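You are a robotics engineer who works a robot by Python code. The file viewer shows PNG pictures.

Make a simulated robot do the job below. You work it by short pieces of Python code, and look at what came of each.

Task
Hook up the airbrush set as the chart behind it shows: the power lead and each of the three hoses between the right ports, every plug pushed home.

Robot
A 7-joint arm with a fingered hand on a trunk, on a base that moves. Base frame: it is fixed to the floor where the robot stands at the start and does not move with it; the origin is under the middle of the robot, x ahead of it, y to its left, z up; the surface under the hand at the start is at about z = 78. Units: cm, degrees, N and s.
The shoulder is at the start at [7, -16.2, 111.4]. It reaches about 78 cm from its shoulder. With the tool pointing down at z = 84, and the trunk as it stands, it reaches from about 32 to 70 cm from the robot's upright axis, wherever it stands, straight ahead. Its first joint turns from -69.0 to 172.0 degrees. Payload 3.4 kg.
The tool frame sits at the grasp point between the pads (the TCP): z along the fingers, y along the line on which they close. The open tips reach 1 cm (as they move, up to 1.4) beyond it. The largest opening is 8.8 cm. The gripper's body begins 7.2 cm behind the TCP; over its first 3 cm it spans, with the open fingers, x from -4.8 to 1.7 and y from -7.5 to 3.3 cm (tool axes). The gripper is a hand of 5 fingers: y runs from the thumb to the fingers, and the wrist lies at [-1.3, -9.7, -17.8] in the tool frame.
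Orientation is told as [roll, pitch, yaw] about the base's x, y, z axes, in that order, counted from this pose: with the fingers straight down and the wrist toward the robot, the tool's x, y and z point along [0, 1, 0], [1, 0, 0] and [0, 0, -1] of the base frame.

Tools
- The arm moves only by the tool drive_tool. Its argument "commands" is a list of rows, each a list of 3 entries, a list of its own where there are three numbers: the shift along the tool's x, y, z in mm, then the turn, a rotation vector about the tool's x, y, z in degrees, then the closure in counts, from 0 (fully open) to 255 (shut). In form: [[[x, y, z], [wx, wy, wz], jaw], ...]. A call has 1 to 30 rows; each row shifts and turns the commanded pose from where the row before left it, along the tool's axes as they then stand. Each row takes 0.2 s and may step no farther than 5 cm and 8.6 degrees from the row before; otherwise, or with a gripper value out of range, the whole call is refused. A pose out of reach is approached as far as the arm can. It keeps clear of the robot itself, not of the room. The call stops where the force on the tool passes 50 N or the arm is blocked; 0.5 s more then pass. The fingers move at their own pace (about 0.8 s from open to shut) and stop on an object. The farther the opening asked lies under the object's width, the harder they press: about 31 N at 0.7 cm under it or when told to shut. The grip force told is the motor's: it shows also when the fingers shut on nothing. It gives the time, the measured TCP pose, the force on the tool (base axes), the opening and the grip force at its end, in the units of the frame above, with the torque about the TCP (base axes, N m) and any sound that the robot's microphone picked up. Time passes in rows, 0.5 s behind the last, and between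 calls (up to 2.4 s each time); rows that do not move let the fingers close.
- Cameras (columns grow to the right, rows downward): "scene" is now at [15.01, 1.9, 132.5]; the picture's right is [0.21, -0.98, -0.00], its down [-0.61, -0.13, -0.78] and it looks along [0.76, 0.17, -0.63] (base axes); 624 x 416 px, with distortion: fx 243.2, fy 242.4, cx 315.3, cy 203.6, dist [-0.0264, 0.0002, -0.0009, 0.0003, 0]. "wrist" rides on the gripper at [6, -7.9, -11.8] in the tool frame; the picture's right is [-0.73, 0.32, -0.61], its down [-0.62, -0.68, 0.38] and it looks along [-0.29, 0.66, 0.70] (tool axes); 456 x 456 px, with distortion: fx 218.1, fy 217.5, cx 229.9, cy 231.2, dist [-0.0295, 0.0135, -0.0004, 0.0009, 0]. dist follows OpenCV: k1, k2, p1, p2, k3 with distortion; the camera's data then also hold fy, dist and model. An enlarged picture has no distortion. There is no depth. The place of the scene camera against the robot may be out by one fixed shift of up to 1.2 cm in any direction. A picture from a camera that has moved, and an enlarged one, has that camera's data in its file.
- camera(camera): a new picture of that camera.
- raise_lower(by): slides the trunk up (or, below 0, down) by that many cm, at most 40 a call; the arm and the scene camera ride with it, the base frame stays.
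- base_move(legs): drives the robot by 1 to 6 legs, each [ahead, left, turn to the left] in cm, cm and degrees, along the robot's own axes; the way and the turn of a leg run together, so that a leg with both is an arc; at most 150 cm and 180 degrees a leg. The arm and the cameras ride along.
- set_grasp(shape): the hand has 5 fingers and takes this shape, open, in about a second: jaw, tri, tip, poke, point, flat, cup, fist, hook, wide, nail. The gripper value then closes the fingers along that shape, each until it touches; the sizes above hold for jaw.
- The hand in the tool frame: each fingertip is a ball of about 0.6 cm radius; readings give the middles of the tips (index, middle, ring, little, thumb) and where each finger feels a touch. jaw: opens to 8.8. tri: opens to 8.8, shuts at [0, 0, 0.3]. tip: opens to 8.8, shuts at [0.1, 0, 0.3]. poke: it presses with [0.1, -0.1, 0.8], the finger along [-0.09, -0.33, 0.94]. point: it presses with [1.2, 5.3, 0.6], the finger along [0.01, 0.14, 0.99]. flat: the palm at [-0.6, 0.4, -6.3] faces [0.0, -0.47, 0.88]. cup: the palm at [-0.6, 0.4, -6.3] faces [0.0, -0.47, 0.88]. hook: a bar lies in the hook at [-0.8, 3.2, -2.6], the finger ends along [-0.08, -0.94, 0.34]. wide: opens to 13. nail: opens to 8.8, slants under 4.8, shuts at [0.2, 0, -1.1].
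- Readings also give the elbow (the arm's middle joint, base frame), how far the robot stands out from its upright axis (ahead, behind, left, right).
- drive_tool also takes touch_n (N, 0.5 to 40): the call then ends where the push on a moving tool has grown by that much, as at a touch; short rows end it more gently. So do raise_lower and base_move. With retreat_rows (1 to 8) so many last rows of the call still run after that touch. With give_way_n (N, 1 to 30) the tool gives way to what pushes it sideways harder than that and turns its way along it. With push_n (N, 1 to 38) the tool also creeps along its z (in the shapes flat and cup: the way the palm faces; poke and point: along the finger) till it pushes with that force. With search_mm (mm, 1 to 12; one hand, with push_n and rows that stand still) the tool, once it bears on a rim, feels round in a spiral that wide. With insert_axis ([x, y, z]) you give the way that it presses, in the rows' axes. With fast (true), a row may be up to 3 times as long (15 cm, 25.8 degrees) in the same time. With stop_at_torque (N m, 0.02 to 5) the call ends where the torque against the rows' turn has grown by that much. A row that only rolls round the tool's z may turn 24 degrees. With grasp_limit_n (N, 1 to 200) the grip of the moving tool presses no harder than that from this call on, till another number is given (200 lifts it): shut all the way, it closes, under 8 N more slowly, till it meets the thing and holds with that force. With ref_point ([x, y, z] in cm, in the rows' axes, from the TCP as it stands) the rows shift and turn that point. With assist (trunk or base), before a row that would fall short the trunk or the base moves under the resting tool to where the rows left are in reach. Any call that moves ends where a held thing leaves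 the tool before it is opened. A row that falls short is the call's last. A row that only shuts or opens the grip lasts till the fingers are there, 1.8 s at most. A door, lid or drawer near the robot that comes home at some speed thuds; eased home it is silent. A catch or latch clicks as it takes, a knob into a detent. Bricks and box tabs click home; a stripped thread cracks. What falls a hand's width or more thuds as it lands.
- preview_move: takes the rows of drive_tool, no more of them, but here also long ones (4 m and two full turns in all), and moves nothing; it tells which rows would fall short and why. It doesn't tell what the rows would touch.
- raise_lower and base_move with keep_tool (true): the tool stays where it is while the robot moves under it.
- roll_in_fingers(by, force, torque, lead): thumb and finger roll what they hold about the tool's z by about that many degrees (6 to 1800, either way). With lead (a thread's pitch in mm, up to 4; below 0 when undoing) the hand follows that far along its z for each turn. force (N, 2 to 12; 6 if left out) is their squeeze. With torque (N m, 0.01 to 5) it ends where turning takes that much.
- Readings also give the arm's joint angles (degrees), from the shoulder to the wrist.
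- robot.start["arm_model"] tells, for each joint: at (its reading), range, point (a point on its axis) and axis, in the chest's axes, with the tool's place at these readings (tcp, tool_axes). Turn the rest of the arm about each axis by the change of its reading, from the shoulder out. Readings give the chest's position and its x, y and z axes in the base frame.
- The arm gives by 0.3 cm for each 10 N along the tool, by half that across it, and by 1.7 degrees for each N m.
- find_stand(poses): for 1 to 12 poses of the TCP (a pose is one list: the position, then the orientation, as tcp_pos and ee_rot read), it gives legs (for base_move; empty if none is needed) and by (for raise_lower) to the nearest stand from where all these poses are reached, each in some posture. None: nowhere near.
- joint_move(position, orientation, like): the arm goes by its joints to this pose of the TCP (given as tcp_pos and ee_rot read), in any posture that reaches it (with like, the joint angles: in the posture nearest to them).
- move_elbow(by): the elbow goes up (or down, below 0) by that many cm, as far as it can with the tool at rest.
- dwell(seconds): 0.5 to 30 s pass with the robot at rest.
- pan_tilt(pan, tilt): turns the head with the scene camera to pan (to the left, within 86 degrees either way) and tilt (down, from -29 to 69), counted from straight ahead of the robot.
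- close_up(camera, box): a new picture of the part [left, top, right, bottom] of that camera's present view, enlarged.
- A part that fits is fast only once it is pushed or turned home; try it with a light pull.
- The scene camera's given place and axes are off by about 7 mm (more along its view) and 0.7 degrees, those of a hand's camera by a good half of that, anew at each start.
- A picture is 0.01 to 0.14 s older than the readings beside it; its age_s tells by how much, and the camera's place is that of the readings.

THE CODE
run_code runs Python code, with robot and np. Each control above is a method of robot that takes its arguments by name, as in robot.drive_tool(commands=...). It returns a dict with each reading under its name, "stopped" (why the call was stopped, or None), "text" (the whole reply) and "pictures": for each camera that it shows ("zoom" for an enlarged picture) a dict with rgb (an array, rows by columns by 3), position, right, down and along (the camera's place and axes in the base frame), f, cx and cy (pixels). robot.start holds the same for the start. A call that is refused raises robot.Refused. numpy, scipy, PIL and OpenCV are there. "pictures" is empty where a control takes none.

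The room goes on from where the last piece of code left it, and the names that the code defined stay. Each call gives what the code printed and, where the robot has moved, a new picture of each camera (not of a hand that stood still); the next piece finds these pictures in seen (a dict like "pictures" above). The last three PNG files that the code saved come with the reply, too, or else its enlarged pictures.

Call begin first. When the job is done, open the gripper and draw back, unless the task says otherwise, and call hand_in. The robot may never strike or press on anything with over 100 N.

Request:
begin()

```text
The code runs in /workdir/runs/start0.
clock: 0.0
tcp_pos: [51.35, -19.21, 117.0]
ee_rot: [0.1, -0.1, 0.1]
contact_force: [-0.8, 0.5, 0.1]
wrist_torque: [-0.01, 0.01, 0.0]
grip_width: 8.76
finger_force: 0.1
shape: jaw
fingertips: [[0.45, 4.86, 0.19], [-0.88, 5.09, 0.34], [-2.29, 4.98, -0.05], [-3.48, 4.78, -1.55], [0.01, -5.03, 0.16]]
joint angles: [133.7, 48.6, -103.8, 97.5, 93.3, -80.8, 48.1]
elbow: [23.68, -37.53, 126.55]
trunk travel left (down, up): [-60.0, 34.0]
robot x, y, heading: [0.12, -0.01, -0.2]
stands out: [57.8, 26.1, 26.1, 44.8]
chest position: [0.03, -0.34, 111.39]
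chest axes: [[1.0, 0.0, -0.0007], [0.0, 1.0, 0.0018], [0.0007, -0.0018, 1.0]]
head pan, tilt: [12.2, 38.8]
at 0 s; pictures: scene, wrist
```

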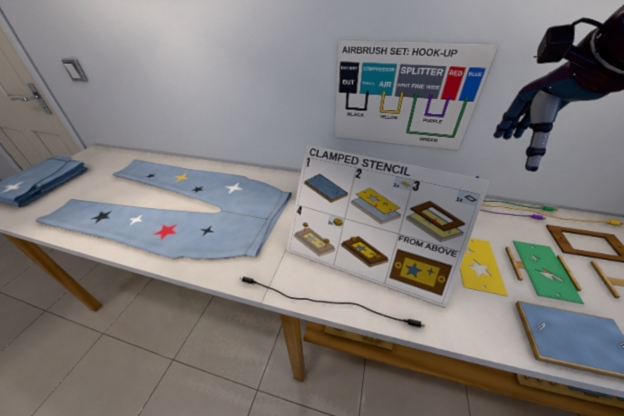

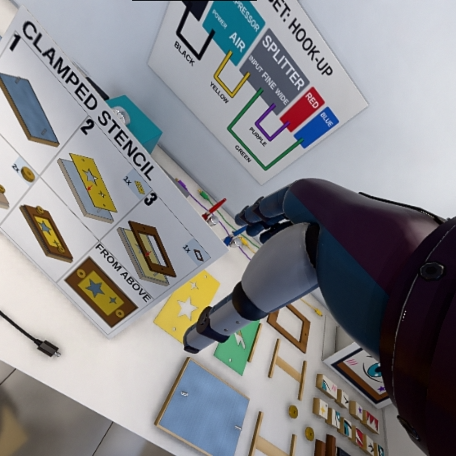

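```python
print(robot.start.keys())
print(robot.start['arm_model'])
r=robot.close_up(camera='scene', box=[325,30,505,160])
print(r['text'])
r=robot.close_up(camera='wrist', box=[60,60,280,280])
print(r['text'])
```

```text
dict_keys(['stopped', 'text', 'clock', 'tcp_pos', 'ee_rot', 'contact_force', 'wrist_torque', 'grip_width', 'finger_force', 'shape', 'fingertips', 'joint angles', 'elbow', 'trunk travel left (down, up)', 'robot x, y, heading', 'stands out', 'chest position', 'chest axes', 'head pan, tilt', 'pictures', 'arm_model'])
{'at': [133.72, 48.6, -103.79, 97.49, 93.29, -80.81, 48.07], 'range': [[-66.0, 170.0], [-23.0, 147.0], [-147.0, 147.0], [2.0, 144.0], [-164.0, 164.0], [-81.0, 81.0], [-172.0, 172.0]], 'point': [[6.93, -9.31, 0.02], [6.93, -15.97, 0.03], [11.35, -22.91, 4.29], [23.65, -37.28, 15.15], [30.46, -33.02, 18.81], [41.52, -19.97, 23.56], [44.83, -19.98, 19.17]], 'axis': [[0.0, -1.0, 0.0018], [0.6916, -0.0013, -0.7222], [0.4777, -0.7492, 0.4588], [-0.5426, 0.1591, 0.8248], [0.6228, 0.735, 0.268], [0.5938, -0.6671, 0.4498], [0.6023, -0.0021, -0.7983]], 'slides': [False, False, False, False, False, False, False], 'tcp': [51.22, -18.76, 5.79], 'tool_axes': [[0.0001, 1.0, -0.0026], [1.0, -0.0001, 0.0006], [0.0006, -0.0026, -1.0]]}
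3.06 times; it has an f, cx and cy of its own
2.03 times; it has an f, cx and cy of its own
at 0 s; pictures: 002_zoom.png, 003_zoom.png
```

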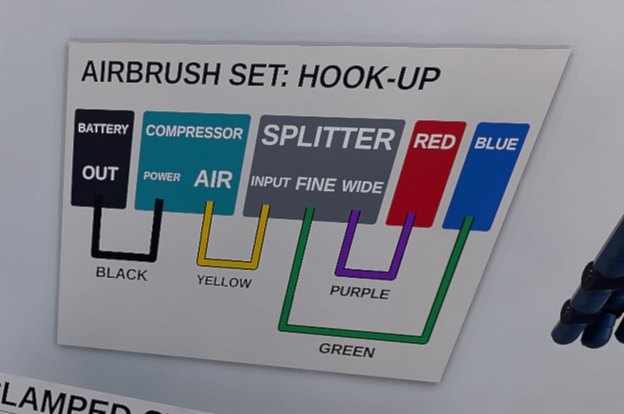

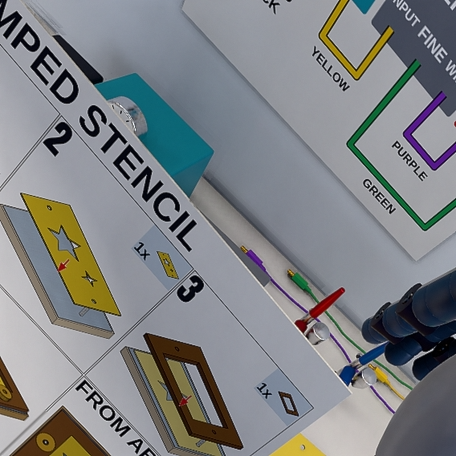

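```python
import numpy as np, cv2
from PIL import Image
from scipy.spatial.transform import Rotation as Rot
r=robot.raise_lower(by=30)
print(r['text'])
r=robot.pan_tilt(pan=-5,tilt=45)
print(r['text'])
print({k:v for k,v in seen['scene'].items() if k!='rgb'} if 'seen' in globals() else None)
```

```text
clock: 4.1
tcp_pos: [51.43, -19.39, 146.95]
ee_rot: [0.1, 0.0, 0.1]
contact_force: [0.7, -0.2, -0.6]
wrist_torque: [0.0, 0.0, 0.0]
grip_width: 8.76
finger_force: 0.0
shape: jaw
fingertips: [[0.45, 4.86, 0.19], [-0.88, 5.09, 0.34], [-2.29, 4.98, -0.05], [-3.48, 4.78, -1.55], [0.01, -5.03, 0.16]]
joint angles: [133.4, 48.7, -103.4, 97.5, 93.1, -81.0, 48.1]
elbow: [23.68, -37.72, 156.2]
trunk travel left (down, up): [-90.0, 4.0]
robot x, y, heading: [0.12, -0.01, -0.2]
stands out: [57.8, 26.1, 26.1, 44.9]
chest position: [0.17, -0.16, 141.31]
chest axes: [[1.0, 0.0, -0.0006], [0.0, 1.0, 0.0019], [0.0006, -0.0019, 1.0]]
head pan, tilt: [12.2, 38.8]
clock: 5.3
tcp_pos: [51.46, -19.24, 146.99]
ee_rot: [0.1, 0.0, 0.1]
contact_force: [0.0, 0.4, 0.5]
wrist_torque: [0.01, 0.02, -0.01]
grip_width: 8.76
finger_force: 0.1
shape: jaw
fingertips: [[0.45, 4.86, 0.19], [-0.88, 5.09, 0.34], [-2.29, 4.98, -0.05], [-3.48, 4.78, -1.55], [0.01, -5.03, 0.16]]
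joint angles: [133.5, 48.7, -103.4, 97.5, 93.2, -81.1, 48.1]
elbow: [23.63, -37.33, 156.47]
trunk travel left (down, up): [-90.0, 4.0]
robot x, y, heading: [0.12, -0.01, -0.2]
stands out: [57.8, 26.1, 26.1, 44.8]
chest position: [0.17, -0.14, 141.3]
chest axes: [[1.0, 0.0, -0.0007], [0.0, 1.0, 0.0018], [0.0007, -0.0018, 1.0]]
head pan, tilt: [-5.0, 44.9]
{'position': array([ 15.01,   1.9 , 132.5 ]), 'right': array([ 0.2105, -0.9776, -0.0019]), 'down': array([-0.6136, -0.1307, -0.7787]), 'along': array([ 0.761 ,  0.1651, -0.6274]), 'f': 243.2, 'cx': 315.3, 'cy': 203.6, 'fy': 242.4, 'dist': array([-0.0264,  0.0002, -0.0009,  0.0003,  0.    ]), 'model': 'radial', 'age_s': 0.03}
at 5 s; pictures: scene, wrist
```

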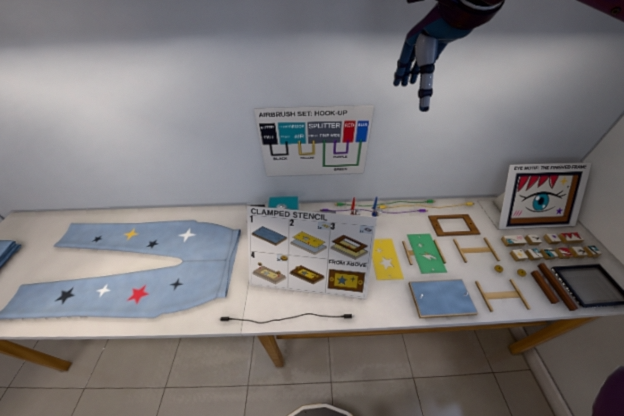

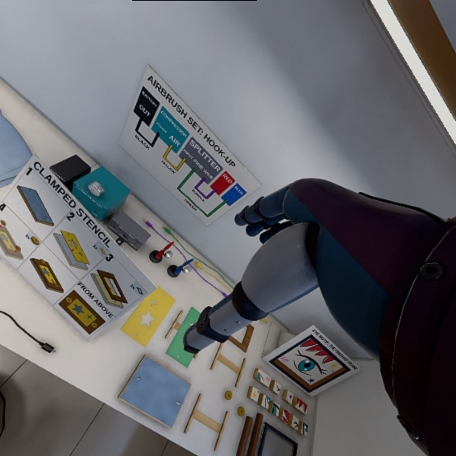

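```python
r=robot.close_up(camera='wrist', box=[40,140,200,300])
r=robot.close_up(camera='scene', box=[240,170,480,330])
r=robot.close_up(camera='scene', box=[310,170,480,260])
print({k:v for k,v in seen['wrist'].items() if k!='rgb'})
print({k:v for k,v in seen['scene'].items() if k!='rgb'})
```

```text
{'position': array([ 43.53, -13.26, 158.78]), 'right': array([ 0.3234, -0.7278,  0.6048]), 'down': array([-0.6823, -0.6221, -0.3839]), 'along': array([ 0.6557, -0.2886, -0.6977]), 'f': 218.1, 'cx': 229.9, 'cy': 231.2, 'fy': 217.5, 'dist': array([-0.0295,  0.0135, -0.0004,  0.0009,  0.    ]), 'model': 'radial', 'age_s': 0.034}
{'position': array([ 14.64,  -1.11, 161.43]), 'right': array([-0.0868, -0.9962, -0.0017]), 'down': array([-0.7035,  0.0625, -0.7079]), 'along': array([ 0.7054, -0.0603, -0.7063]), 'f': 243.2, 'cx': 315.3, 'cy': 203.6, 'fy': 242.4, 'dist': array([-0.0264,  0.0002, -0.0009,  0.0003,  0.    ]), 'model': 'radial', 'age_s': 0.037}
at 5 s; pictures: 007_zoom.png, 008_zoom.png, 009_zoom.png
```

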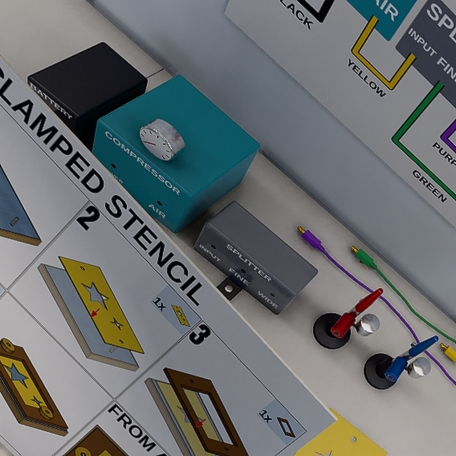

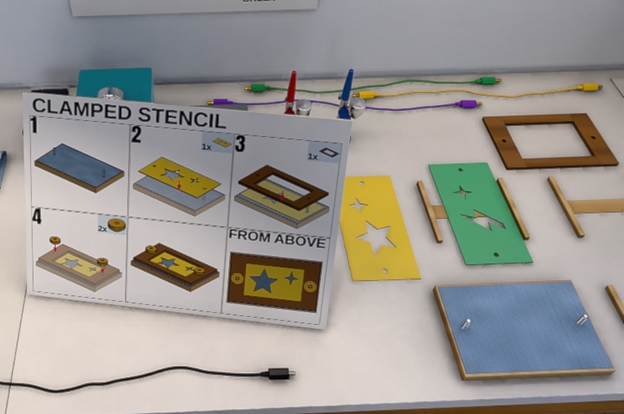

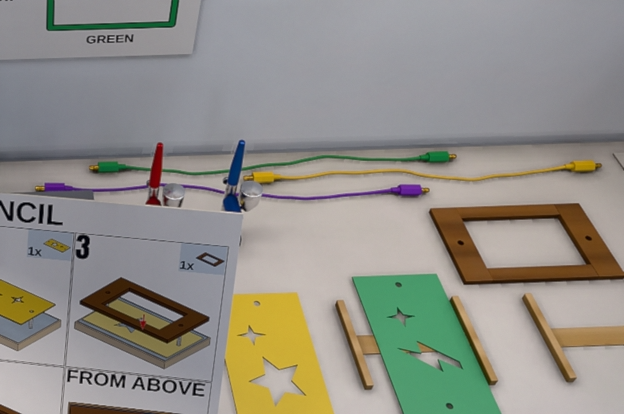

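```python
def ray(p,u,v):
    fx=p['f']; fy=p.get('fy',fx)
    if p.get('dist') is not None:
        K=np.array([[fx,0,p['cx']],[0,fy,p['cy']],[0,0,1]])
        x,y=cv2.undistortPoints(np.array([[[u,v]]],float),K,np.array(p['dist'],float))[0,0]
    else:
        x=(u-p['cx'])/fx; y=(v-p['cy'])/fy
    d=x*np.array(p['right'])+y*np.array(p['down'])+np.array(p['along'])
    return np.array(p['position'],float),d/np.linalg.norm(d)
def onz(p,u,v,z=78):
    o,d=ray(p,u,v); return o+d*(z-o[2])/d[2]
def onplane(p,u,v,p0,n):
    o,d=ray(p,u,v); n=np.array(n,float); return o+d*((np.array(p0)-o)@n)/(d@n)
def proj(p,X):
    X=np.array(X,float)-np.array(p['position'])
    c=np.array([X@np.array(p['right']),X@np.array(p['down']),X@np.array(p['along'])])
    fx=p['f']; fy=p.get('fy',fx)
    if p.get('dist') is not None:
        K=np.array([[fx,0,p['cx']],[0,fy,p['cy']],[0,0,1]])
        return cv2.projectPoints(c[None,None],np.zeros(3),np.zeros(3),K,np.array(p['dist'],float))[0][0,0]
    return np.array([p['cx']+fx*c[0]/c[2],p['cy']+fy*c[1]/c[2]])
def tri(obs):
    A=np.zeros((3,3)); b=np.zeros(3); rs=[]
    for p,u,v in obs:
        o,d=ray(p,u,v); M=np.eye(3)-np.outer(d,d); A+=M; b+=M@o; rs.append((o,d))
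    X=np.linalg.solve(A,b)
    return X,[round(float(np.linalg.norm(np.cross(X-o,d))),2) for o,d in rs]
np.set_printoptions(precision=2,suppress=True)
def zoom(cam,box):
    return robot.close_up(camera=cam,box=list(map(float,box)))['pictures']['zoom']
S1=seen['scene'];W1=seen['wrist'];S0=robot.start['pictures']['scene'];W0=robot.start['pictures']['wrist']
zw=zoom('wrist',[40,140,200,300]); zs=zoom('scene',[240,170,480,330]); zs2=zoom('scene',[310,170,480,260])
print({k:v for k,v in zw.items() if k!='rgb'})
for n,(u,v) in dict(signBL=(27,295),signBR=(326,327),blackR=(280,374),wallL=(10,90),wallR=(600,70)).items(): print(n,onz(zs,u,v))
for n,(u,v) in dict(blackL=(226,319),blackR=(346,316),edgeL=(100,340),edgeR=(550,320)).items(): print(n,onz(S1,u,v))
for n,(u,v) in dict(gL=(106,167),gR=(437,157),yL=(264,177),yR=(585,166),pL=(56,187),pR=(409,190)).items(): print(n,onz(zs2,u,v,78.6))
for n,(u,v) in dict(gL=(365,258),pL=(312,239),redbase=(331,330),bluebase=(381,370),splFR=(277,314),splFL=(193,247),tab=(228,289),compFR=(176,232)).items(): print(n,onz(zw,u,v,78.3))
print('signTR',tri([(zs,351,120),(zw,335,423),(S0,489,179)]))
print('signTL',tri([(zs,23,93),(S0,307,145),(W1,32,155)]))
print('blackR',tri([(zs,280,374),(S0,414,323),(W1,47,348),(W0,48,348)]))
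```

```text
{'position': array([ 43.53, -13.26, 158.78]), 'right': array([ 0.32, -0.73,  0.6 ]), 'down': array([-0.68, -0.62, -0.38]), 'along': array([ 0.66, -0.29, -0.7 ]), 'f': 608.1, 'cx': 539.3, 'cy': 259.5, 'age_s': 0.034}
signBL [57.84 19.54 78.  ]
signBR [ 49.51 -22.04  78.  ]
blackR [ 43.89 -14.58  78.  ]
wallL [100.02  27.19  78.  ]
wallR [ 95.36 -87.92  78.  ]
blackL [46.43 25.97 78.  ]
blackR [ 44.06 -13.79  78.  ]
edgeL [42.64 65.2  78.  ]
edgeR [ 35.79 -81.59  78.  ]
gL [ 95.86 -19.63  78.6 ]
gR [ 93.8  -64.13  78.6 ]
yL [ 92.19 -39.98  78.6 ]
yR [ 90.42 -82.95  78.6 ]
pL [ 92.8  -12.59  78.6 ]
pR [ 88.24 -57.97  78.6 ]
gL [ 95.76 -20.52  78.3 ]
pL [ 92.82 -12.87  78.3 ]
redbase [ 83.02 -22.71  78.3 ]
bluebase [ 82.47 -31.72  78.3 ]
splFR [ 80.41 -15.73  78.3 ]
splFL [81.31 -2.47 78.3 ]
tab [79.38 -9.04 78.3 ]
compFR [81.65  0.21 78.3 ]
signTR (array([ 62.93, -24.27, 105.52]), [0.05, 0.23, 0.18])
signTL (array([ 72.71,  16.49, 104.23]), [0.18, 0.23, 0.24])
blackR (array([ 43.7 , -13.86,  78.94]), [0.59, 0.2, 0.26, 0.51])
at 5 s; pictures: 010_zoom.png, 011_zoom.png, 012_zoom.png
```

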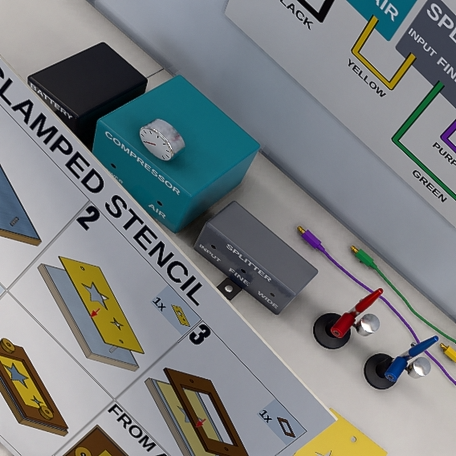

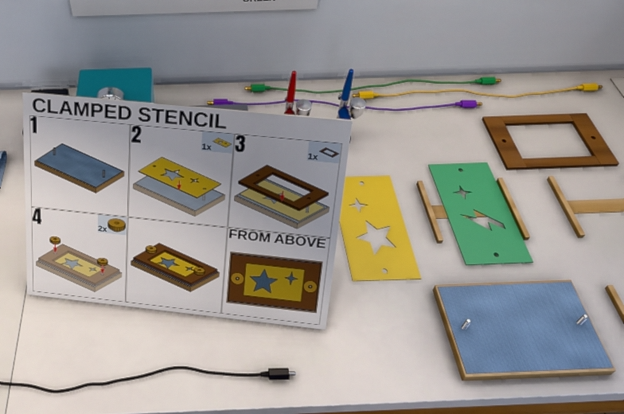

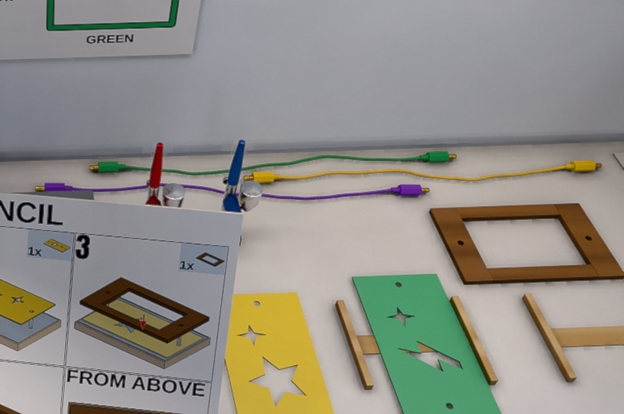

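```python
R0=np.array([[0,1,0],[1,0,0],[0,0,-1]],float).T
def e2R(e): return Rot.from_euler('xyz',e,degrees=True).as_matrix()@R0
def R2e(R): return Rot.from_matrix(R@R0.T).as_euler('xyz',degrees=True)
last=r
def upd(r):
    global last
    if 'tcp_pos' in r: last=r
    return r
def brief(r=None):
    r=r or last
    print('t',r['clock'],'tcp',r['tcp_pos'],'rot',r['ee_rot'],'F',r['contact_force'],'T',r['wrist_torque'],'w',r['grip_width'],'ff',r['finger_force'],'stop',r['stopped'])
    print('   q',r['joint angles'],'elb',r['elbow'],'base',r['robot x, y, heading'],'chest',r['chest position'])
    ex=[k for k in r if k not in robot.start]
    for k in ex: print('   ',k,':',r[k])
r=upd(robot.pan_tilt(pan=0,tilt=69)); brief()
r=robot.camera(camera='scene'); Sd=r['pictures']['scene']
r=upd(robot.pan_tilt(pan=-45,tilt=50))
r=robot.camera(camera='scene'); Sr=r['pictures']['scene']
Image.fromarray(Sd['rgb']).resize((1248,832),Image.LANCZOS).save('a.png')
print(robot.find_stand(poses=[[95.8,-19.6,79,0,0,0],[93,-64,79,0,0,0]]))
print(robot.find_stand(poses=[[78,10,82,0,0,90],[78,-20,82,0,0,90]]))
```

```text
t 6.6 tcp [51.46, -19.26, 147.0] rot [0.1, 0.0, 0.1] F [0.2, 0.1, 0.0] T [0.01, 0.03, -0.01] w 8.76 ff 0.1 stop None
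   q [133.5, 48.7, -103.3, 97.5, 93.2, -81.1, 48.1] elb [23.63, -37.33, 156.47] base [0.12, -0.01, -0.2] chest [0.17, -0.15, 141.3]
{'stopped': None, 'text': 'legs: [[37.5, -22.5, 0.0]]\nby: -40.0', 'legs': [[37.5, -22.5, 0.0]], 'by': -40.0, 'pictures': {}}
{'stopped': None, 'text': 'legs: [[30.0, -7.5, 0.0], [0.0, 0.0, 15.0]]\nby: -30.0', 'legs': [[30.0, -7.5, 0.0], [0.0, 0.0, 15.0]], 'by': -30.0, 'pictures': {}}
at 8 s; pictures: scene, wrist, a.png
```

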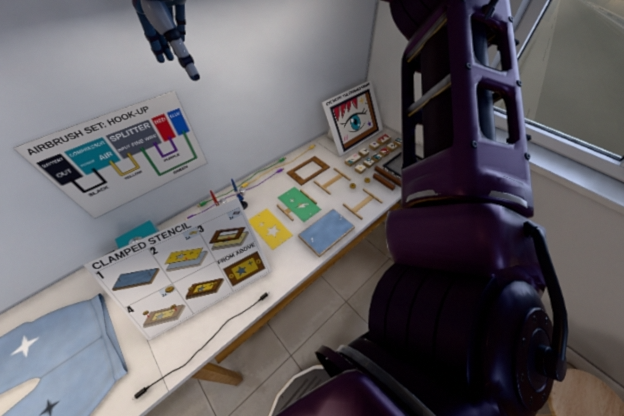

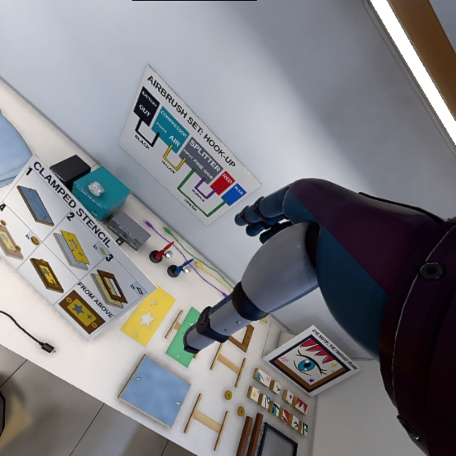

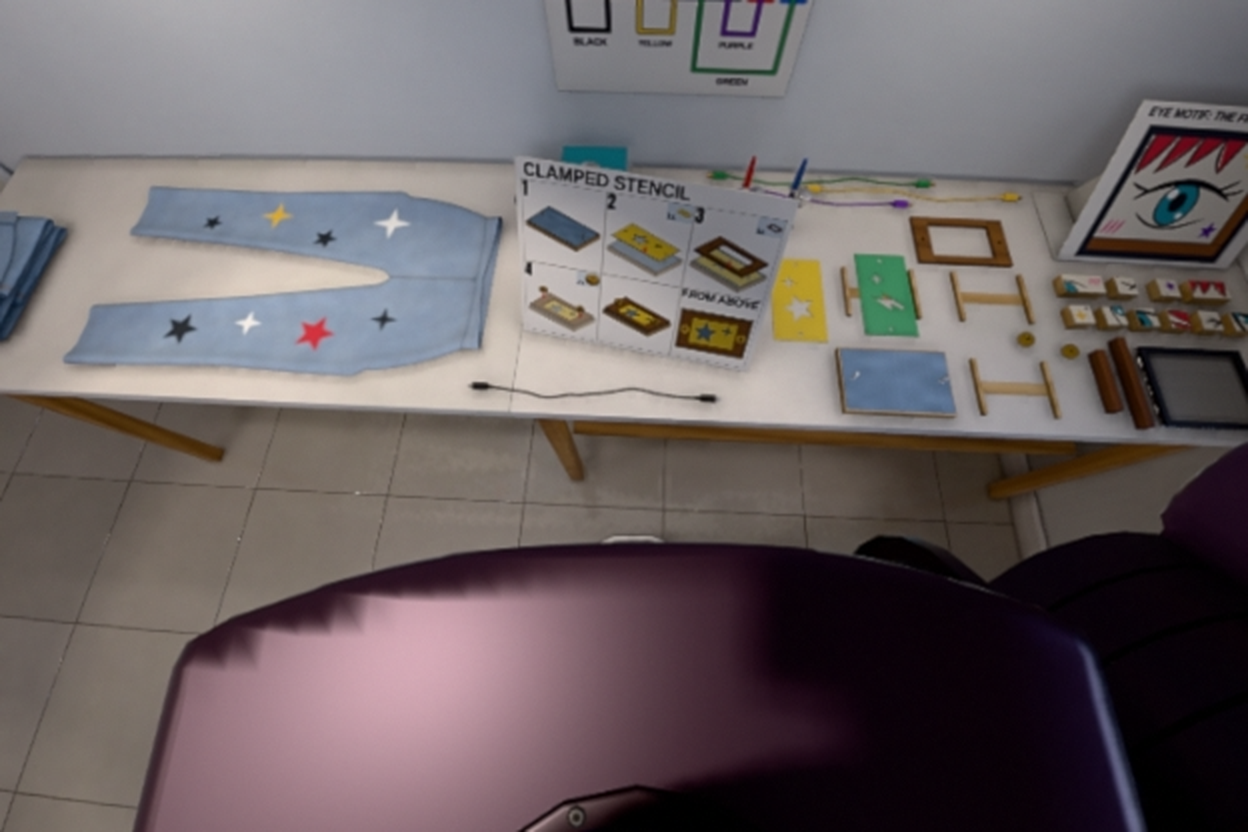

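```python
AM=robot.start['arm_model']
AT=np.array(AM['at']);PT=np.array(AM['point']);AX=np.array(AM['axis']);AX=AX/np.linalg.norm(AX,axis=1)[:,None]
RNG=np.array(AM['range'])
TA=np.array(AM['tool_axes']).T; TC=np.array(AM['tcp'])
def fk(q,chest=None,Rc=None):
    R=np.eye(3);t=np.zeros(3);pts=[]
    for i in range(7):
        pts.append(R@PT[i]+t)
        Ri=Rot.from_rotvec(AX[i]*np.radians(q[i]-AT[i])).as_matrix()
        ti=PT[i]-Ri@PT[i]
        t=R@ti+t;R=R@Ri
    p=R@TC+t; Rt=R@TA; pts=np.array(pts)
    if chest is not None:
        p=Rc@p+chest;Rt=Rc@Rt;pts=pts@Rc.T+chest
    return p,Rt,pts
def chest(r=None):
    r=r or last
    return np.array(r['chest position']),np.array(r['chest axes']).T
p,Rt,pts=fk(last['joint angles'],*chest());print(p,R2e(Rt),pts)
print((pts-p)@Rt)
print('legfoot',onz(S0,299,378,0),onz(S1,280,365,0),onz(Sd,288,239,0))
print('legfoot R',onz(S1,515,350,0),onz(Sd,497,246,0))
for z in (15,20,25,30): print(z,onz(S0,306,340,z),onz(S0,480,392,z),onz(Sd,288,216,z),onz(Sd,450,223,z))
Image.fromarray(S0['rgb'][270:416,240:624]).resize((1536,584),Image.LANCZOS).save('a.png')
```

```text
[ 51.35 -18.86 147.09] [-0.03 -0.01  0.05] [[  7.1   -9.46 141.3 ]
 [  7.1  -16.12 141.3 ]
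 [ 11.54 -23.07 145.52]
 [ 23.88 -37.45 156.32]
 [ 30.66 -33.19 160.02]
 [ 41.66 -20.12 164.87]
 [ 44.97 -20.12 160.47]]
[[  9.44 -44.25   5.78]
 [  2.78 -44.25   5.79]
 [ -4.17 -39.82   1.56]
 [-18.57 -27.49  -9.23]
 [-14.31 -20.7  -12.92]
 [ -1.26  -9.69 -17.77]
 [ -1.26  -6.38 -13.38]]
legfoot [47.99 16.98  0.  ] [47.74 16.43  0.  ] [47.52 18.02  0.  ]
legfoot R [  41.82 -122.48    0.  ] [  42.21 -120.19    0.  ]
15 [59.38 16.03 15.  ] [ 53.93 -56.43  15.  ] [58.61 16.85 15.  ] [ 53.83 -83.02  15.  ]
20 [57.49 15.43 20.  ] [ 52.28 -53.95  20.  ] [56.96 16.25 20.  ] [ 52.34 -80.13  20.  ]
25 [55.6  14.82 25.  ] [ 50.62 -51.47  25.  ] [55.31 15.65 25.  ] [ 50.86 -77.24  25.  ]
30 [53.72 14.22 30.  ] [ 48.96 -48.98  30.  ] [53.66 15.05 30.  ] [ 49.38 -74.35  30.  ]
at 8 s; pictures: a.png
```

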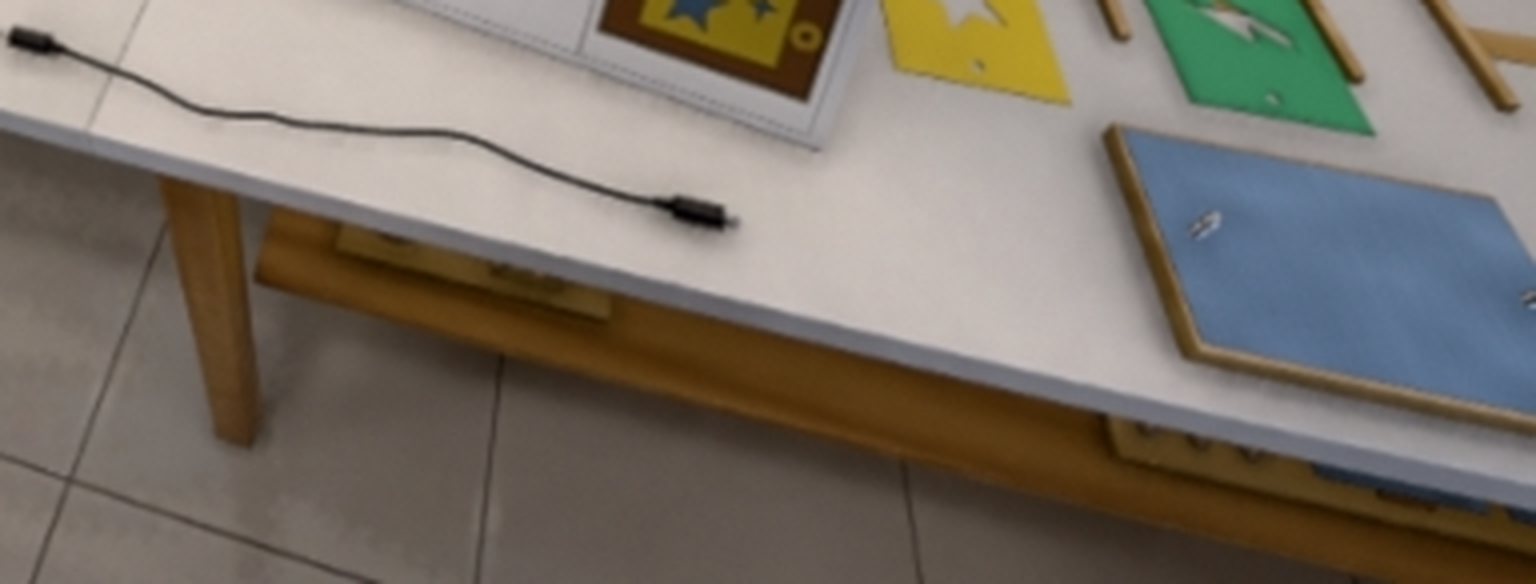

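```python
from scipy.optimize import least_squares
CAMP=np.array([6,-7.9,-11.8]);CAMA=np.array([-0.29,0.66,0.70]);CAMA/=np.linalg.norm(CAMA)
def pose(r=None):
    r=r or last
    return np.array(r['tcp_pos'],float),e2R(r['ee_rot'])
def rows_to(p0,Ra,p1,Rb,jaw,step=2.5,astep=6):
    rv=Rot.from_matrix(Ra.T@Rb).as_rotvec()
    n=int(max(1,np.ceil(np.linalg.norm(p1-p0)/step),np.ceil(np.degrees(np.linalg.norm(rv))/astep)))
    rows=[];R=Ra.copy()
    for i in range(n):
        d=R.T@((p1-p0)/n)*10
        rows.append([[float(x) for x in d],[float(x) for x in np.degrees(rv/n)],int(jaw)])
        R=R@Rot.from_rotvec(rv/n).as_matrix()
    return rows
def ik(p,R,q0,ch=None,Rc=None,margin=3,wq=0.002):
    if ch is None: ch,Rc=chest()
    lo=RNG[:,0]+margin;hi=RNG[:,1]-margin
    q0=np.clip(q0,lo+1e-3,hi-1e-3)
    def f(q):
        pp,RR,_=fk(q,ch,Rc)
        return np.r_[pp-p,np.degrees(Rot.from_matrix(R.T@RR).as_rotvec())*0.3,wq*(q-q0)]
    s=least_squares(f,q0,bounds=(lo,hi),max_nfev=60)
    return s.x,np.linalg.norm(s.fun[:6])
def camik(cp,target,q0,ch=None,Rc=None,margin=6):
    if ch is None: ch,Rc=chest()
    lo=RNG[:,0]+margin;hi=RNG[:,1]-margin
    q0=np.clip(q0,lo+1e-3,hi-1e-3)
    def f(q):
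        pp,RR,_=fk(q,ch,Rc)
        c=pp+RR@CAMP; d=np.array(target)-c; d/=np.linalg.norm(d)
        return np.r_[c-cp,(RR@CAMA-d)*30,0.01*(q-q0)]
    s=least_squares(f,q0,bounds=(lo,hi),max_nfev=80)
    pp,RR,pts=fk(s.x,ch,Rc)
    return s.x,pp,RR,np.linalg.norm(s.fun[:6])
q=np.array(last['joint angles'])
for cp,tg in [((40,-35,135),(15,-5,70)),((50,-35,130),(15,-5,70))]:
    s,pp,RR,e=camik(np.array(cp),tg,q);print(s,pp,R2e(RR),e)
```

```text
[ 68.37  94.43 -75.01 115.89 119.93 -75.   103.62] [ 33.3  -27.06 123.3 ] [ -2.63  68.83 -90.08] 0.38140936523672897
[ 111.18   68.36 -134.47   86.31  138.15  -75.     80.11] [ 41.21 -27.53 119.75] [-20.18  72.44 -97.76] 0.028711014774482492
at 8 s; pictures: none, as the robot has not moved
```

```python
def jm(p,R,like=None):
    kw=dict(position=[float(x) for x in p],orientation=[float(x) for x in R2e(R)])
    if like is not None: kw['like']=[float(x) for x in like]
    r=upd(robot.joint_move(**kw));brief();return r
for a in np.linspace(0,1,5):
    pp_,_,pts=fk(q+(s-q)*a,*chest());print(pp_,pts[3],pts[5])
jm(pp,RR,s)
r=upd(robot.pan_tilt(pan=-30,tilt=50))
```

```text
[ 51.35 -18.86 147.09] [ 23.88 -37.45 156.32] [ 41.66 -20.12 164.87]
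[ 49.99 -21.41 138.61] [ 23.9  -39.38 153.09] [ 45.57 -25.39 158.  ]
[ 47.51 -23.49 131.34] [ 23.28 -41.14 149.92] [ 47.43 -30.84 150.24]
[ 44.5  -25.42 125.16] [ 22.03 -42.72 146.93] [ 47.03 -36.28 142.1 ]
[ 41.21 -27.53 119.75] [ 20.21 -44.08 144.24] [ 44.31 -41.47 134.15]
t 10.3 tcp [41.21, -27.42, 119.73] rot [-20.4, 72.4, -98.0] F [0.0, 0.2, 0.2] T [-0.01, -0.03, -0.02] w 8.78 ff 0.0 stop None
   q [107.2, 69.3, -128.6, 86.8, 135.5, -75.9, 82.3] elb [20.1, -44.16, 143.88] base [0.12, -0.01, -0.2] chest [0.09, -0.32, 141.64]
at 11 s; pictures: scene, wrist
```

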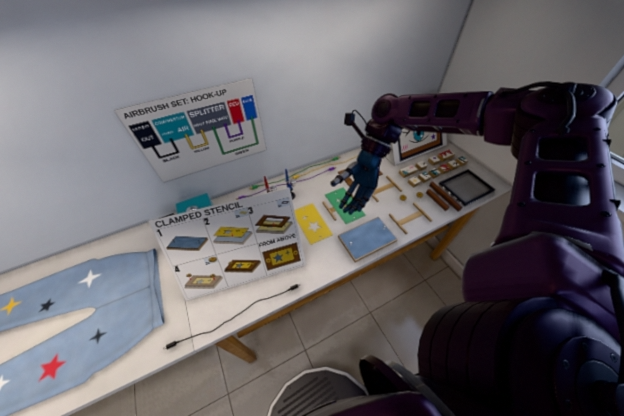

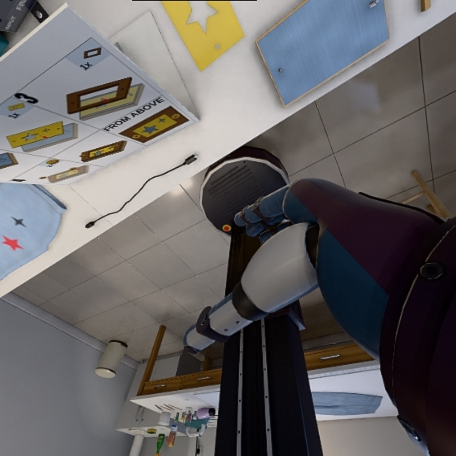

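```python
W2=seen['wrist'];S2=seen['scene']
z1=zoom('wrist',[0,0,230,230]); z2=zoom('wrist',[160,120,360,320])
print(onz(W2,150,11),onz(W2,197,120), onz(W2,90,50))
for z in (20,25,30): print(z,onz(W2,240,157,z),onz(W2,201,195,z),onz(W2,287,183,z),onz(S2,320,368,z))
```

```text
[ 66.28 -25.74  78.  ] [ 48.4  -21.03  78.  ] [ 69.71 -12.3   78.  ]
20 [ 20.97 -12.17  20.  ] [15.77 18.32 20.  ] [ -4.99 -24.92  20.  ] [ 23.29 -13.25  20.  ]
25 [ 22.28 -13.2   25.  ] [17.33 15.9  25.  ] [ -2.49 -25.37  25.  ] [ 22.92 -12.95  25.  ]
30 [ 23.6  -14.23  30.  ] [18.88 13.49 30.  ] [  0.01 -25.82  30.  ] [ 22.55 -12.66  30.  ]
at 11 s; pictures: 023_zoom.png, 024_zoom.png
```

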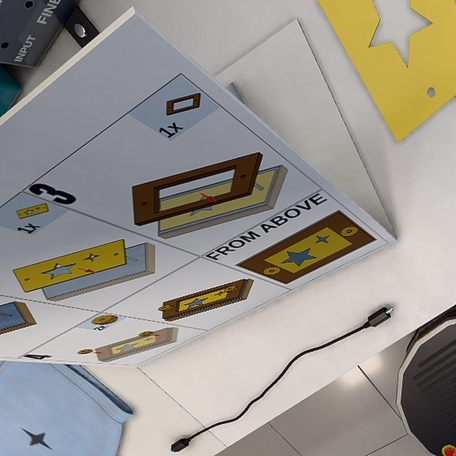

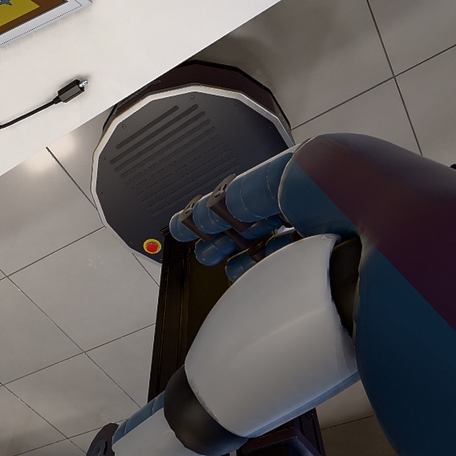

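```python
r=upd(robot.base_move(legs=[[18,-20,0]]));brief()
r=upd(robot.pan_tilt(pan=5,tilt=55))
```

```text
t 13.8 tcp [59.27, -47.91, 119.77] rot [-20.7, 72.3, -98.2] F [0.8, -0.8, -0.6] T [0.0, -0.01, 0.02] w 8.78 ff 0.0 stop None
   q [107.2, 69.3, -128.6, 86.8, 135.6, -76.0, 82.2] elb [37.87, -64.78, 143.54] base [18.0, -20.46, 0.1] chest [18.26, -20.69, 141.56]
at 15 s; pictures: scene, wrist
```

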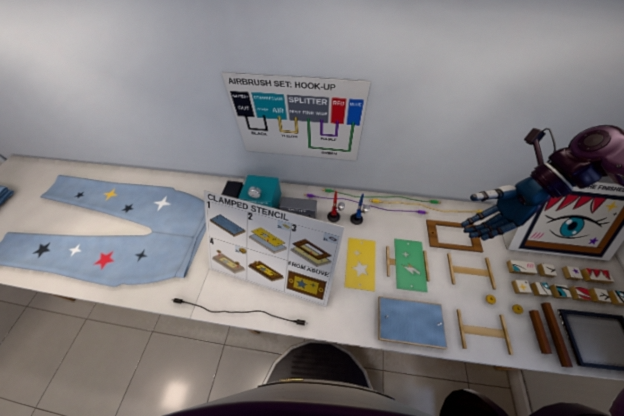

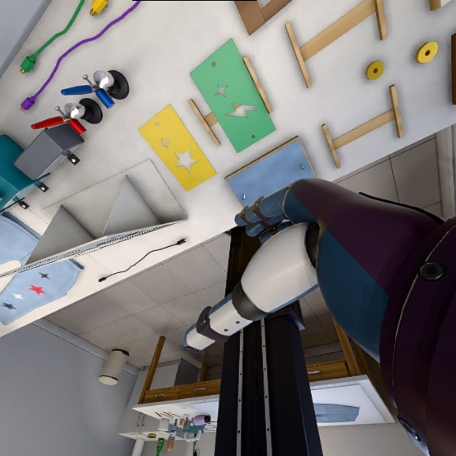

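```python
W3=seen['wrist'];S3=seen['scene']
z1=zoom('wrist',[0,100,200,300]); z2=zoom('wrist',[0,20,150,170]); z3=zoom('scene',[200,160,400,290])
```

```text
at 15 s; pictures: 028_zoom.png, 029_zoom.png, 030_zoom.png
```

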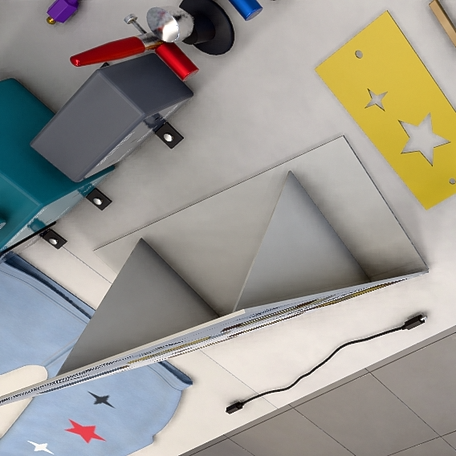

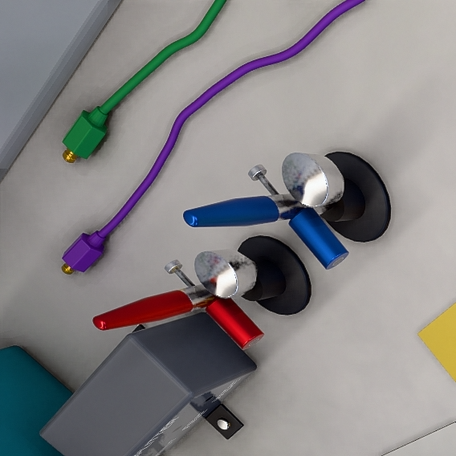

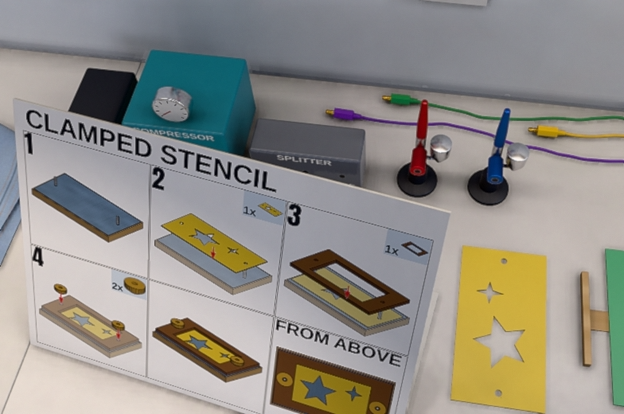

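```python
zA,zB,zC=z1,z2,z3
print('foot BR',onz(zA,343,136),'FR',onz(zA,428,270),'BL',onz(zA,94,250))
print('signTR',tri([(zs,351,120),(zC,450,211),(zA,243,311)]))
print('signTL',tri([(zs,23,93),(zC,13,98),(S0,307,145)]))
print('red tip',tri([(zB,97,322),(zC,424,101),(zw,381,291),(zs2,160,143)]))
print('blue tip',tri([(zB,187,219),(zC,507,109),(zw,437,339),(zs2,242,141)]))
print('red port',tri([(zB,253,341),(zC,416,168),(zw,337,333)]))
print('blue port',tri([(zB,337,260),(zC,493,181),(zw,390,377)]))
print('comp top BR',tri([(zw,260,145),(zC,248,59),(zs,152,68)]))
print('comp top BL',tri([(zw,178,74),(zC,150,50),(zs,80,69)]))
print('comp top FR',tri([(zw,189,196),(zC,229,123)]))
print('bat top BL',tri([(zw,104,42),(zC,88,68)]))
print('spl top BL',tri([(zw,234,200),(zC,259,118),(zA,31,145)]))
print('spl top BR',tri([(zw,318,270),(zC,365,128),(zA,97,68)]))
print('tabs',onz(zA,168,137,78.3),onz(zA,98,200,78.3),onz(zA,53,241,78.3))
print('wall',onz(zB,0,180),onz(zB,122,0),onz(zC,600,100))
```

```text
foot BR [ 66.77 -25.94  78.  ] FR [ 48.34 -21.64  78.  ] BL [75.88 13.78 78.  ]
signTR (array([ 63.43, -24.68, 104.45]), [0.35, 0.14, 0.44])
signTL (array([ 71.81,  16.36, 104.87]), [0.03, 0.01, 0.03])
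red tip (array([ 82.71, -22.63,  94.55]), [0.8, 0.4, 0.3, 0.5])
blue tip (array([ 81.98, -31.6 ,  94.89]), [0.73, 0.4, 0.26, 0.46])
red port (array([ 79.26, -22.5 ,  85.62]), [0.79, 0.65, 0.32])
blue port (array([ 78.6 , -31.42,  85.48]), [0.57, 0.44, 0.33])
comp top BR (array([93.31, -0.2 , 87.74]), [0.33, 0.33, 0.04])
comp top BL (array([93.55, 12.22, 88.24]), [0.58, 0.6, 0.09])
comp top FR (array([79.05, -0.69, 92.93]), [0.27, 0.27])
bat top BL (array([94.72, 22.38, 82.14]), [0.66, 0.66])
spl top BL (array([85.33, -2.72, 85.49]), [0.69, 0.37, 0.88])
spl top BR (array([ 84.68, -15.89,  85.58]), [0.46, 0.47, 0.82])
tabs [78.16 -9.58 78.3 ] [79.07  5.33 78.3 ] [79.73 16.69 78.3 ]
wall [ 96.74 -12.46  78.  ] [ 95.79 -28.85  78.  ] [ 98.12 -47.07  78.  ]
at 15 s; pictures: none, as the robot has not moved
```

```python
# obstacle point model
def grid(p0,a,b,st=1.0):
    p0,a,b=map(np.array,(p0,a,b));na=int(np.linalg.norm(a)/st)+2;nb=int(np.linalg.norm(b)/st)+2
    return np.array([p0+a*i+b*j for i in np.linspace(0,1,na) for j in np.linspace(0,1,nb)])
from scipy.spatial import cKDTree
sBR=np.array([48.4,-21.4,78]);sBL=np.array([57.6,19.6,78]);sTR=np.array([63.3,-24.6,105])
SIGN=grid(sBR,sBL-sBR,sTR-sBR)
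def boxpts(x0,x1,y0,y1,z1):
    return np.vstack([grid([x0,y0,z1],[x1-x0,0,0],[0,y1-y0,0]),grid([x0,y0,78],[0,0,z1-78],[0,y1-y0,0]),grid([x0,y0,78],[0,0,z1-78],[x1-x0,0,0]),grid([x0,y1,78],[0,0,z1-78],[x1-x0,0,0])])
OB={'sign':SIGN,'comp':boxpts(80,94,-0.5,12.5,93),'bat':boxpts(81,95,14,23,86),'spl':boxpts(79,86,-16,-2.5,86),
    'red':boxpts(79,85,-25.5,-21.5,95),'blue':boxpts(78.5,84.5,-34.5,-30.5,95),'eye':boxpts(70,92,-125,-88,108)}
def rebuild():
    global TR
    TR={k:cKDTree(v) for k,v in OB.items()}
rebuild()
HS=[([0.5,4.9,0.2],0.8),([-0.9,5,0.3],0.8),([-2.3,5,0],0.8),([-3.6,4.8,-1.6],0.8),([0,-5,0.1],0.8),
    ([0.5,5,-3],1.2),([-3.4,5,-3.5],1.3),([-1.5,5,-3],1.2),([0,-4.7,-3],1.2),([0,-4,-6],1.7),([0,2,-6.5],2),([-3,2,-6.5],2),([-1.5,-2,-9],3.5),([-1.3,-6.4,-13.4],3.8),([6,-7.9,-11.8],3),([6.8,-9.5,-13.6],3)]
def spheres(p,R,pts=None,hs=None):
    S=[(p+R@np.array(c),r_) for c,r_ in (hs or HS)]
    if pts is not None:
        S+=[(pts[5]+(pts[3]-pts[5])*a,4.5+1.0*a) for a in np.linspace(0,1,7)]
        S+=[(pts[3]+(pts[1]-pts[3])*a,6) for a in np.linspace(0,1,6)]
    return S
def clear(p,R,pts=None,hs=None,skip=()):
    S=spheres(p,R,pts,hs);C=np.array([s[0] for s in S]);rr=np.array([s[1] for s in S])
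    out={k:float((t.query(C)[0]-rr).min()) for k,t in TR.items() if k not in skip}
    out['wall']=float((97.3+0.045*C[:,1]-C[:,0]-rr).min())
    out['table']=float((C[:,2]-78-rr).min())
    return {k:round(v,1) for k,v in out.items()}
def pathclear(q0,q1,n=12,**kw):
    o={}
    for a in np.linspace(0,1,n):
        c=clear(*fk(np.array(q0)+(np.array(q1)-np.array(q0))*a,*chest()),**kw)
        for k,v in c.items(): o[k]=min(o.get(k,99),v)
    return o
q=np.array(last['joint angles'])
for cp,tg in [((66,-44,112),(82,-10,80)),((68,-45,108),(82,-10,75)),((68,-40,118),(82,-10,75))]:
    s,pp,RR,e=camik(np.array(cp),tg,q);print(s,pp,R2e(RR),e,pathclear(q,s))
print(last['chest position'])
```

```text
[  58.96   50.29 -106.46   93.97  143.88   10.42  100.26] [ 70.41 -31.5  104.15] [117.06  84.9  -16.18] 0.03901866732063875 {'sign': 7.9, 'comp': 31.2, 'bat': 46.6, 'spl': 20.7, 'red': 10.0, 'blue': 7.6, 'eye': 33.4, 'wall': 20.9, 'table': 19.5}
[  57.5    45.25 -105.93   83.19  153.12    3.85  103.17] [ 72.3  -32.46 100.16] [-63.34  84.4  157.55] 0.03588395730230917 {'sign': 9.3, 'comp': 30.8, 'bat': 45.9, 'spl': 18.5, 'red': 8.7, 'blue': 5.4, 'eye': 33.1, 'wall': 19.5, 'table': 16.1}
[  67.93   50.27 -110.97   92.02  130.27   -1.36   76.14] [ 69.78 -29.76 106.63] [ 76.42  55.35 -24.19] 0.0318384622663619 {'sign': 7.2, 'comp': 31.6, 'bat': 47.4, 'spl': 22.0, 'red': 10.5, 'blue': 8.9, 'eye': 33.5, 'wall': 21.2, 'table': 21.8}
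[17.98, -20.67, 141.63]
at 15 s; pictures: none, as the robot has not moved
```

```python
s,pp,RR,e=camik(np.array((65,-45,113)),(82,-10,78),q);print(pathclear(q,s))
jm(pp,RR,s)
```

```text
{'sign': 8.4, 'comp': 33.1, 'bat': 48.4, 'spl': 22.4, 'red': 11.8, 'blue': 8.7, 'eye': 33.3, 'wall': 21.5, 'table': 19.9}
t 17.5 tcp [69.23, -32.69, 104.63] rot [100.7, 81.8, -30.5] F [0.8, -0.3, 0.1] T [0.01, -0.02, -0.03] w 8.78 ff 0.1 stop None
   q [60.9, 53.7, -108.8, 97.8, 144.6, 11.3, 95.5] elb [42.52, -59.61, 130.66] base [18.0, -20.46, 0.1] chest [18.01, -20.38, 141.4]
at 18 s; pictures: scene, wrist
```

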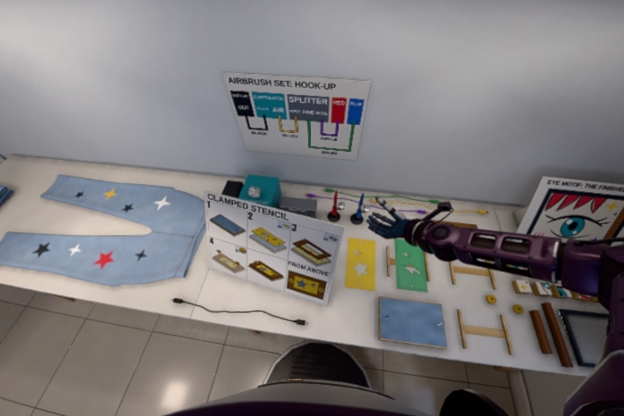

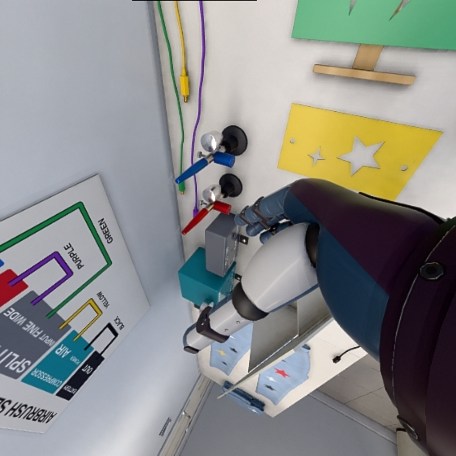

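```python
CUR={}
def snap(cam):
    CUR[cam]=robot.camera(camera=cam)['pictures'][cam];return CUR[cam]
def upright(z,X,half,N=700,up=(0,0,1)):
    o=np.array(z['position'],float);a=np.array(X,float)-o;D=np.linalg.norm(a);a/=D
    rt=np.cross(a,np.array(up,float));rt/=np.linalg.norm(rt);dn=np.cross(a,rt)
    f=N/2/(half/D);c=(N-1)/2
    Kv=np.array([[f,0,c],[0,f,c],[0,0,1]]);Kz=np.array([[z['f'],0,z['cx']],[0,z.get('fy',z['f']),z['cy']],[0,0,1]])
    Rv=np.array([rt,dn,a]);Rz=np.array([z['right'],z['down'],z['along']])
    H=Kz@Rz@Rv.T@np.linalg.inv(Kv)
    im=cv2.warpPerspective(np.ascontiguousarray(z['rgb']),H,(N,N),flags=cv2.INTER_CUBIC|cv2.WARP_INVERSE_MAP)
    return dict(rgb=im,position=o,right=rt,down=dn,along=a,f=f,cx=c,cy=c)
def look(cam,X,half,name=None,N=700,up=(0,0,1),fresh=True,gam=1.0):
    p=snap(cam) if fresh or cam not in CUR else CUR[cam]
    u,v=proj(p,X);d=(np.array(X)-p['position'])
    H,W=p['rgb'].shape[:2]
    zc=d@np.array(p['along']);h=p['f']*half/zc*1.25*(np.linalg.norm(d)/zc)**0.5
    hx=max(h*W/H,W/12);hy=max(h,H/12);hx=min(hx,W/2);hy=min(hy,H/2)
    u=np.clip(u,hx,W-hx);v=np.clip(v,hy,H-hy)
    z=zoom(cam,[u-hx,v-hy,u+hx,v+hy])
    o=upright(z,X,half,N,up);o['tp']=pose()
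    if name: show(o,name,gam=gam)
    return o
def show(o,name,pts=(),gam=1.0,ticks=True):
    im=np.array(o['rgb']).copy()
    if gam!=1: im=(255*(im/255.)**gam).astype(np.uint8)
    im=np.ascontiguousarray(im)
    if ticks:
        for t in range(0,im.shape[1],100):
            cv2.line(im,(t,0),(t,8),(255,255,0),1);cv2.putText(im,str(t),(t+2,20),0,0.4,(255,255,0),1)
        for t in range(100,im.shape[0],100):
            cv2.line(im,(0,t),(8,t),(255,255,0),1);cv2.putText(im,str(t),(10,t+4),0,0.4,(255,255,0),1)
    for X in pts:
        u,v=proj(o,X)
        if abs(u)<1e4 and abs(v)<1e4: cv2.drawMarker(im,(int(round(u)),int(round(v))),(255,0,255),cv2.MARKER_CROSS,12,1)
    Image.fromarray(im).save(name)
a1=look('wrist',[81,-27,85],10,'a.png')
a2=look('wrist',[82,-5,84],12,'b.png')
a3=look('wrist',[92,-40,78.6],5,'c.png')
```

```text
at 18 s; pictures: a.png, b.png, c.png
```

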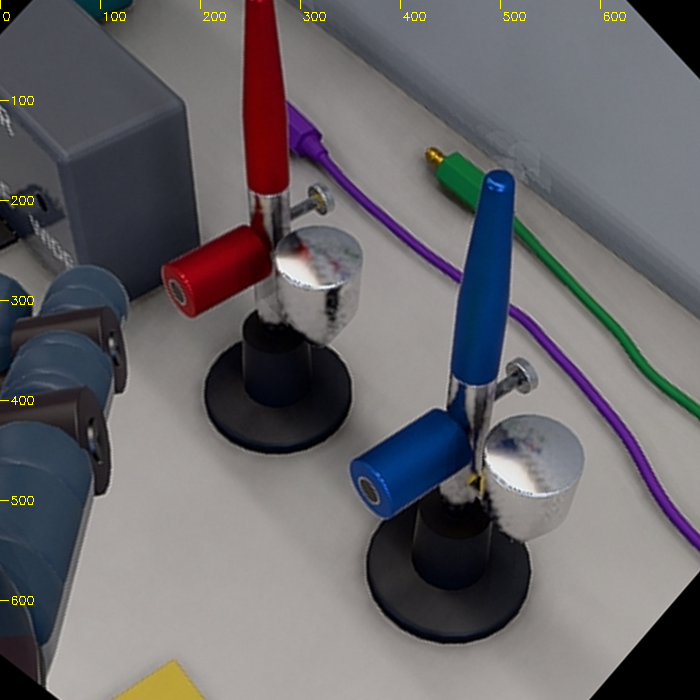

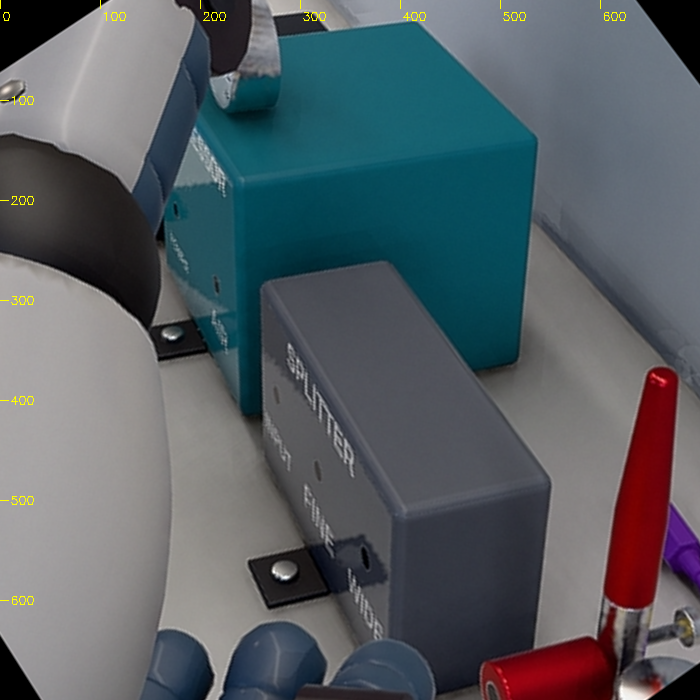

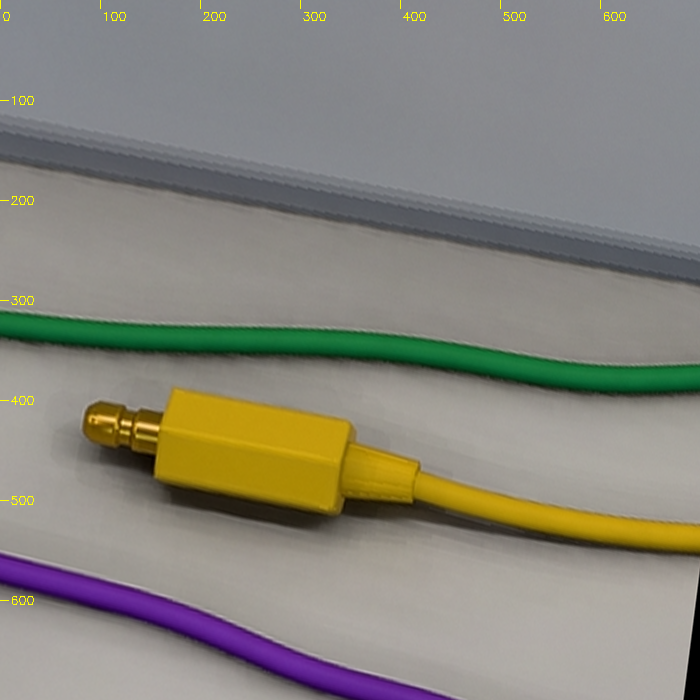

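```python
b1=look('scene',[44,-14,78.6],5,'a.png')
b2=look('scene',[46.4,26,78.6],5,'b.png')
r=upd(robot.pan_tilt(pan=60,tilt=40)); SL=snap('scene')
Image.fromarray(SL['rgb']).resize((1248,832),Image.LANCZOS).save('c.png')
r=upd(robot.pan_tilt(pan=15,tilt=55))
```

```text
at 21 s; pictures: scene, wrist, a.png, b.png, c.png
```

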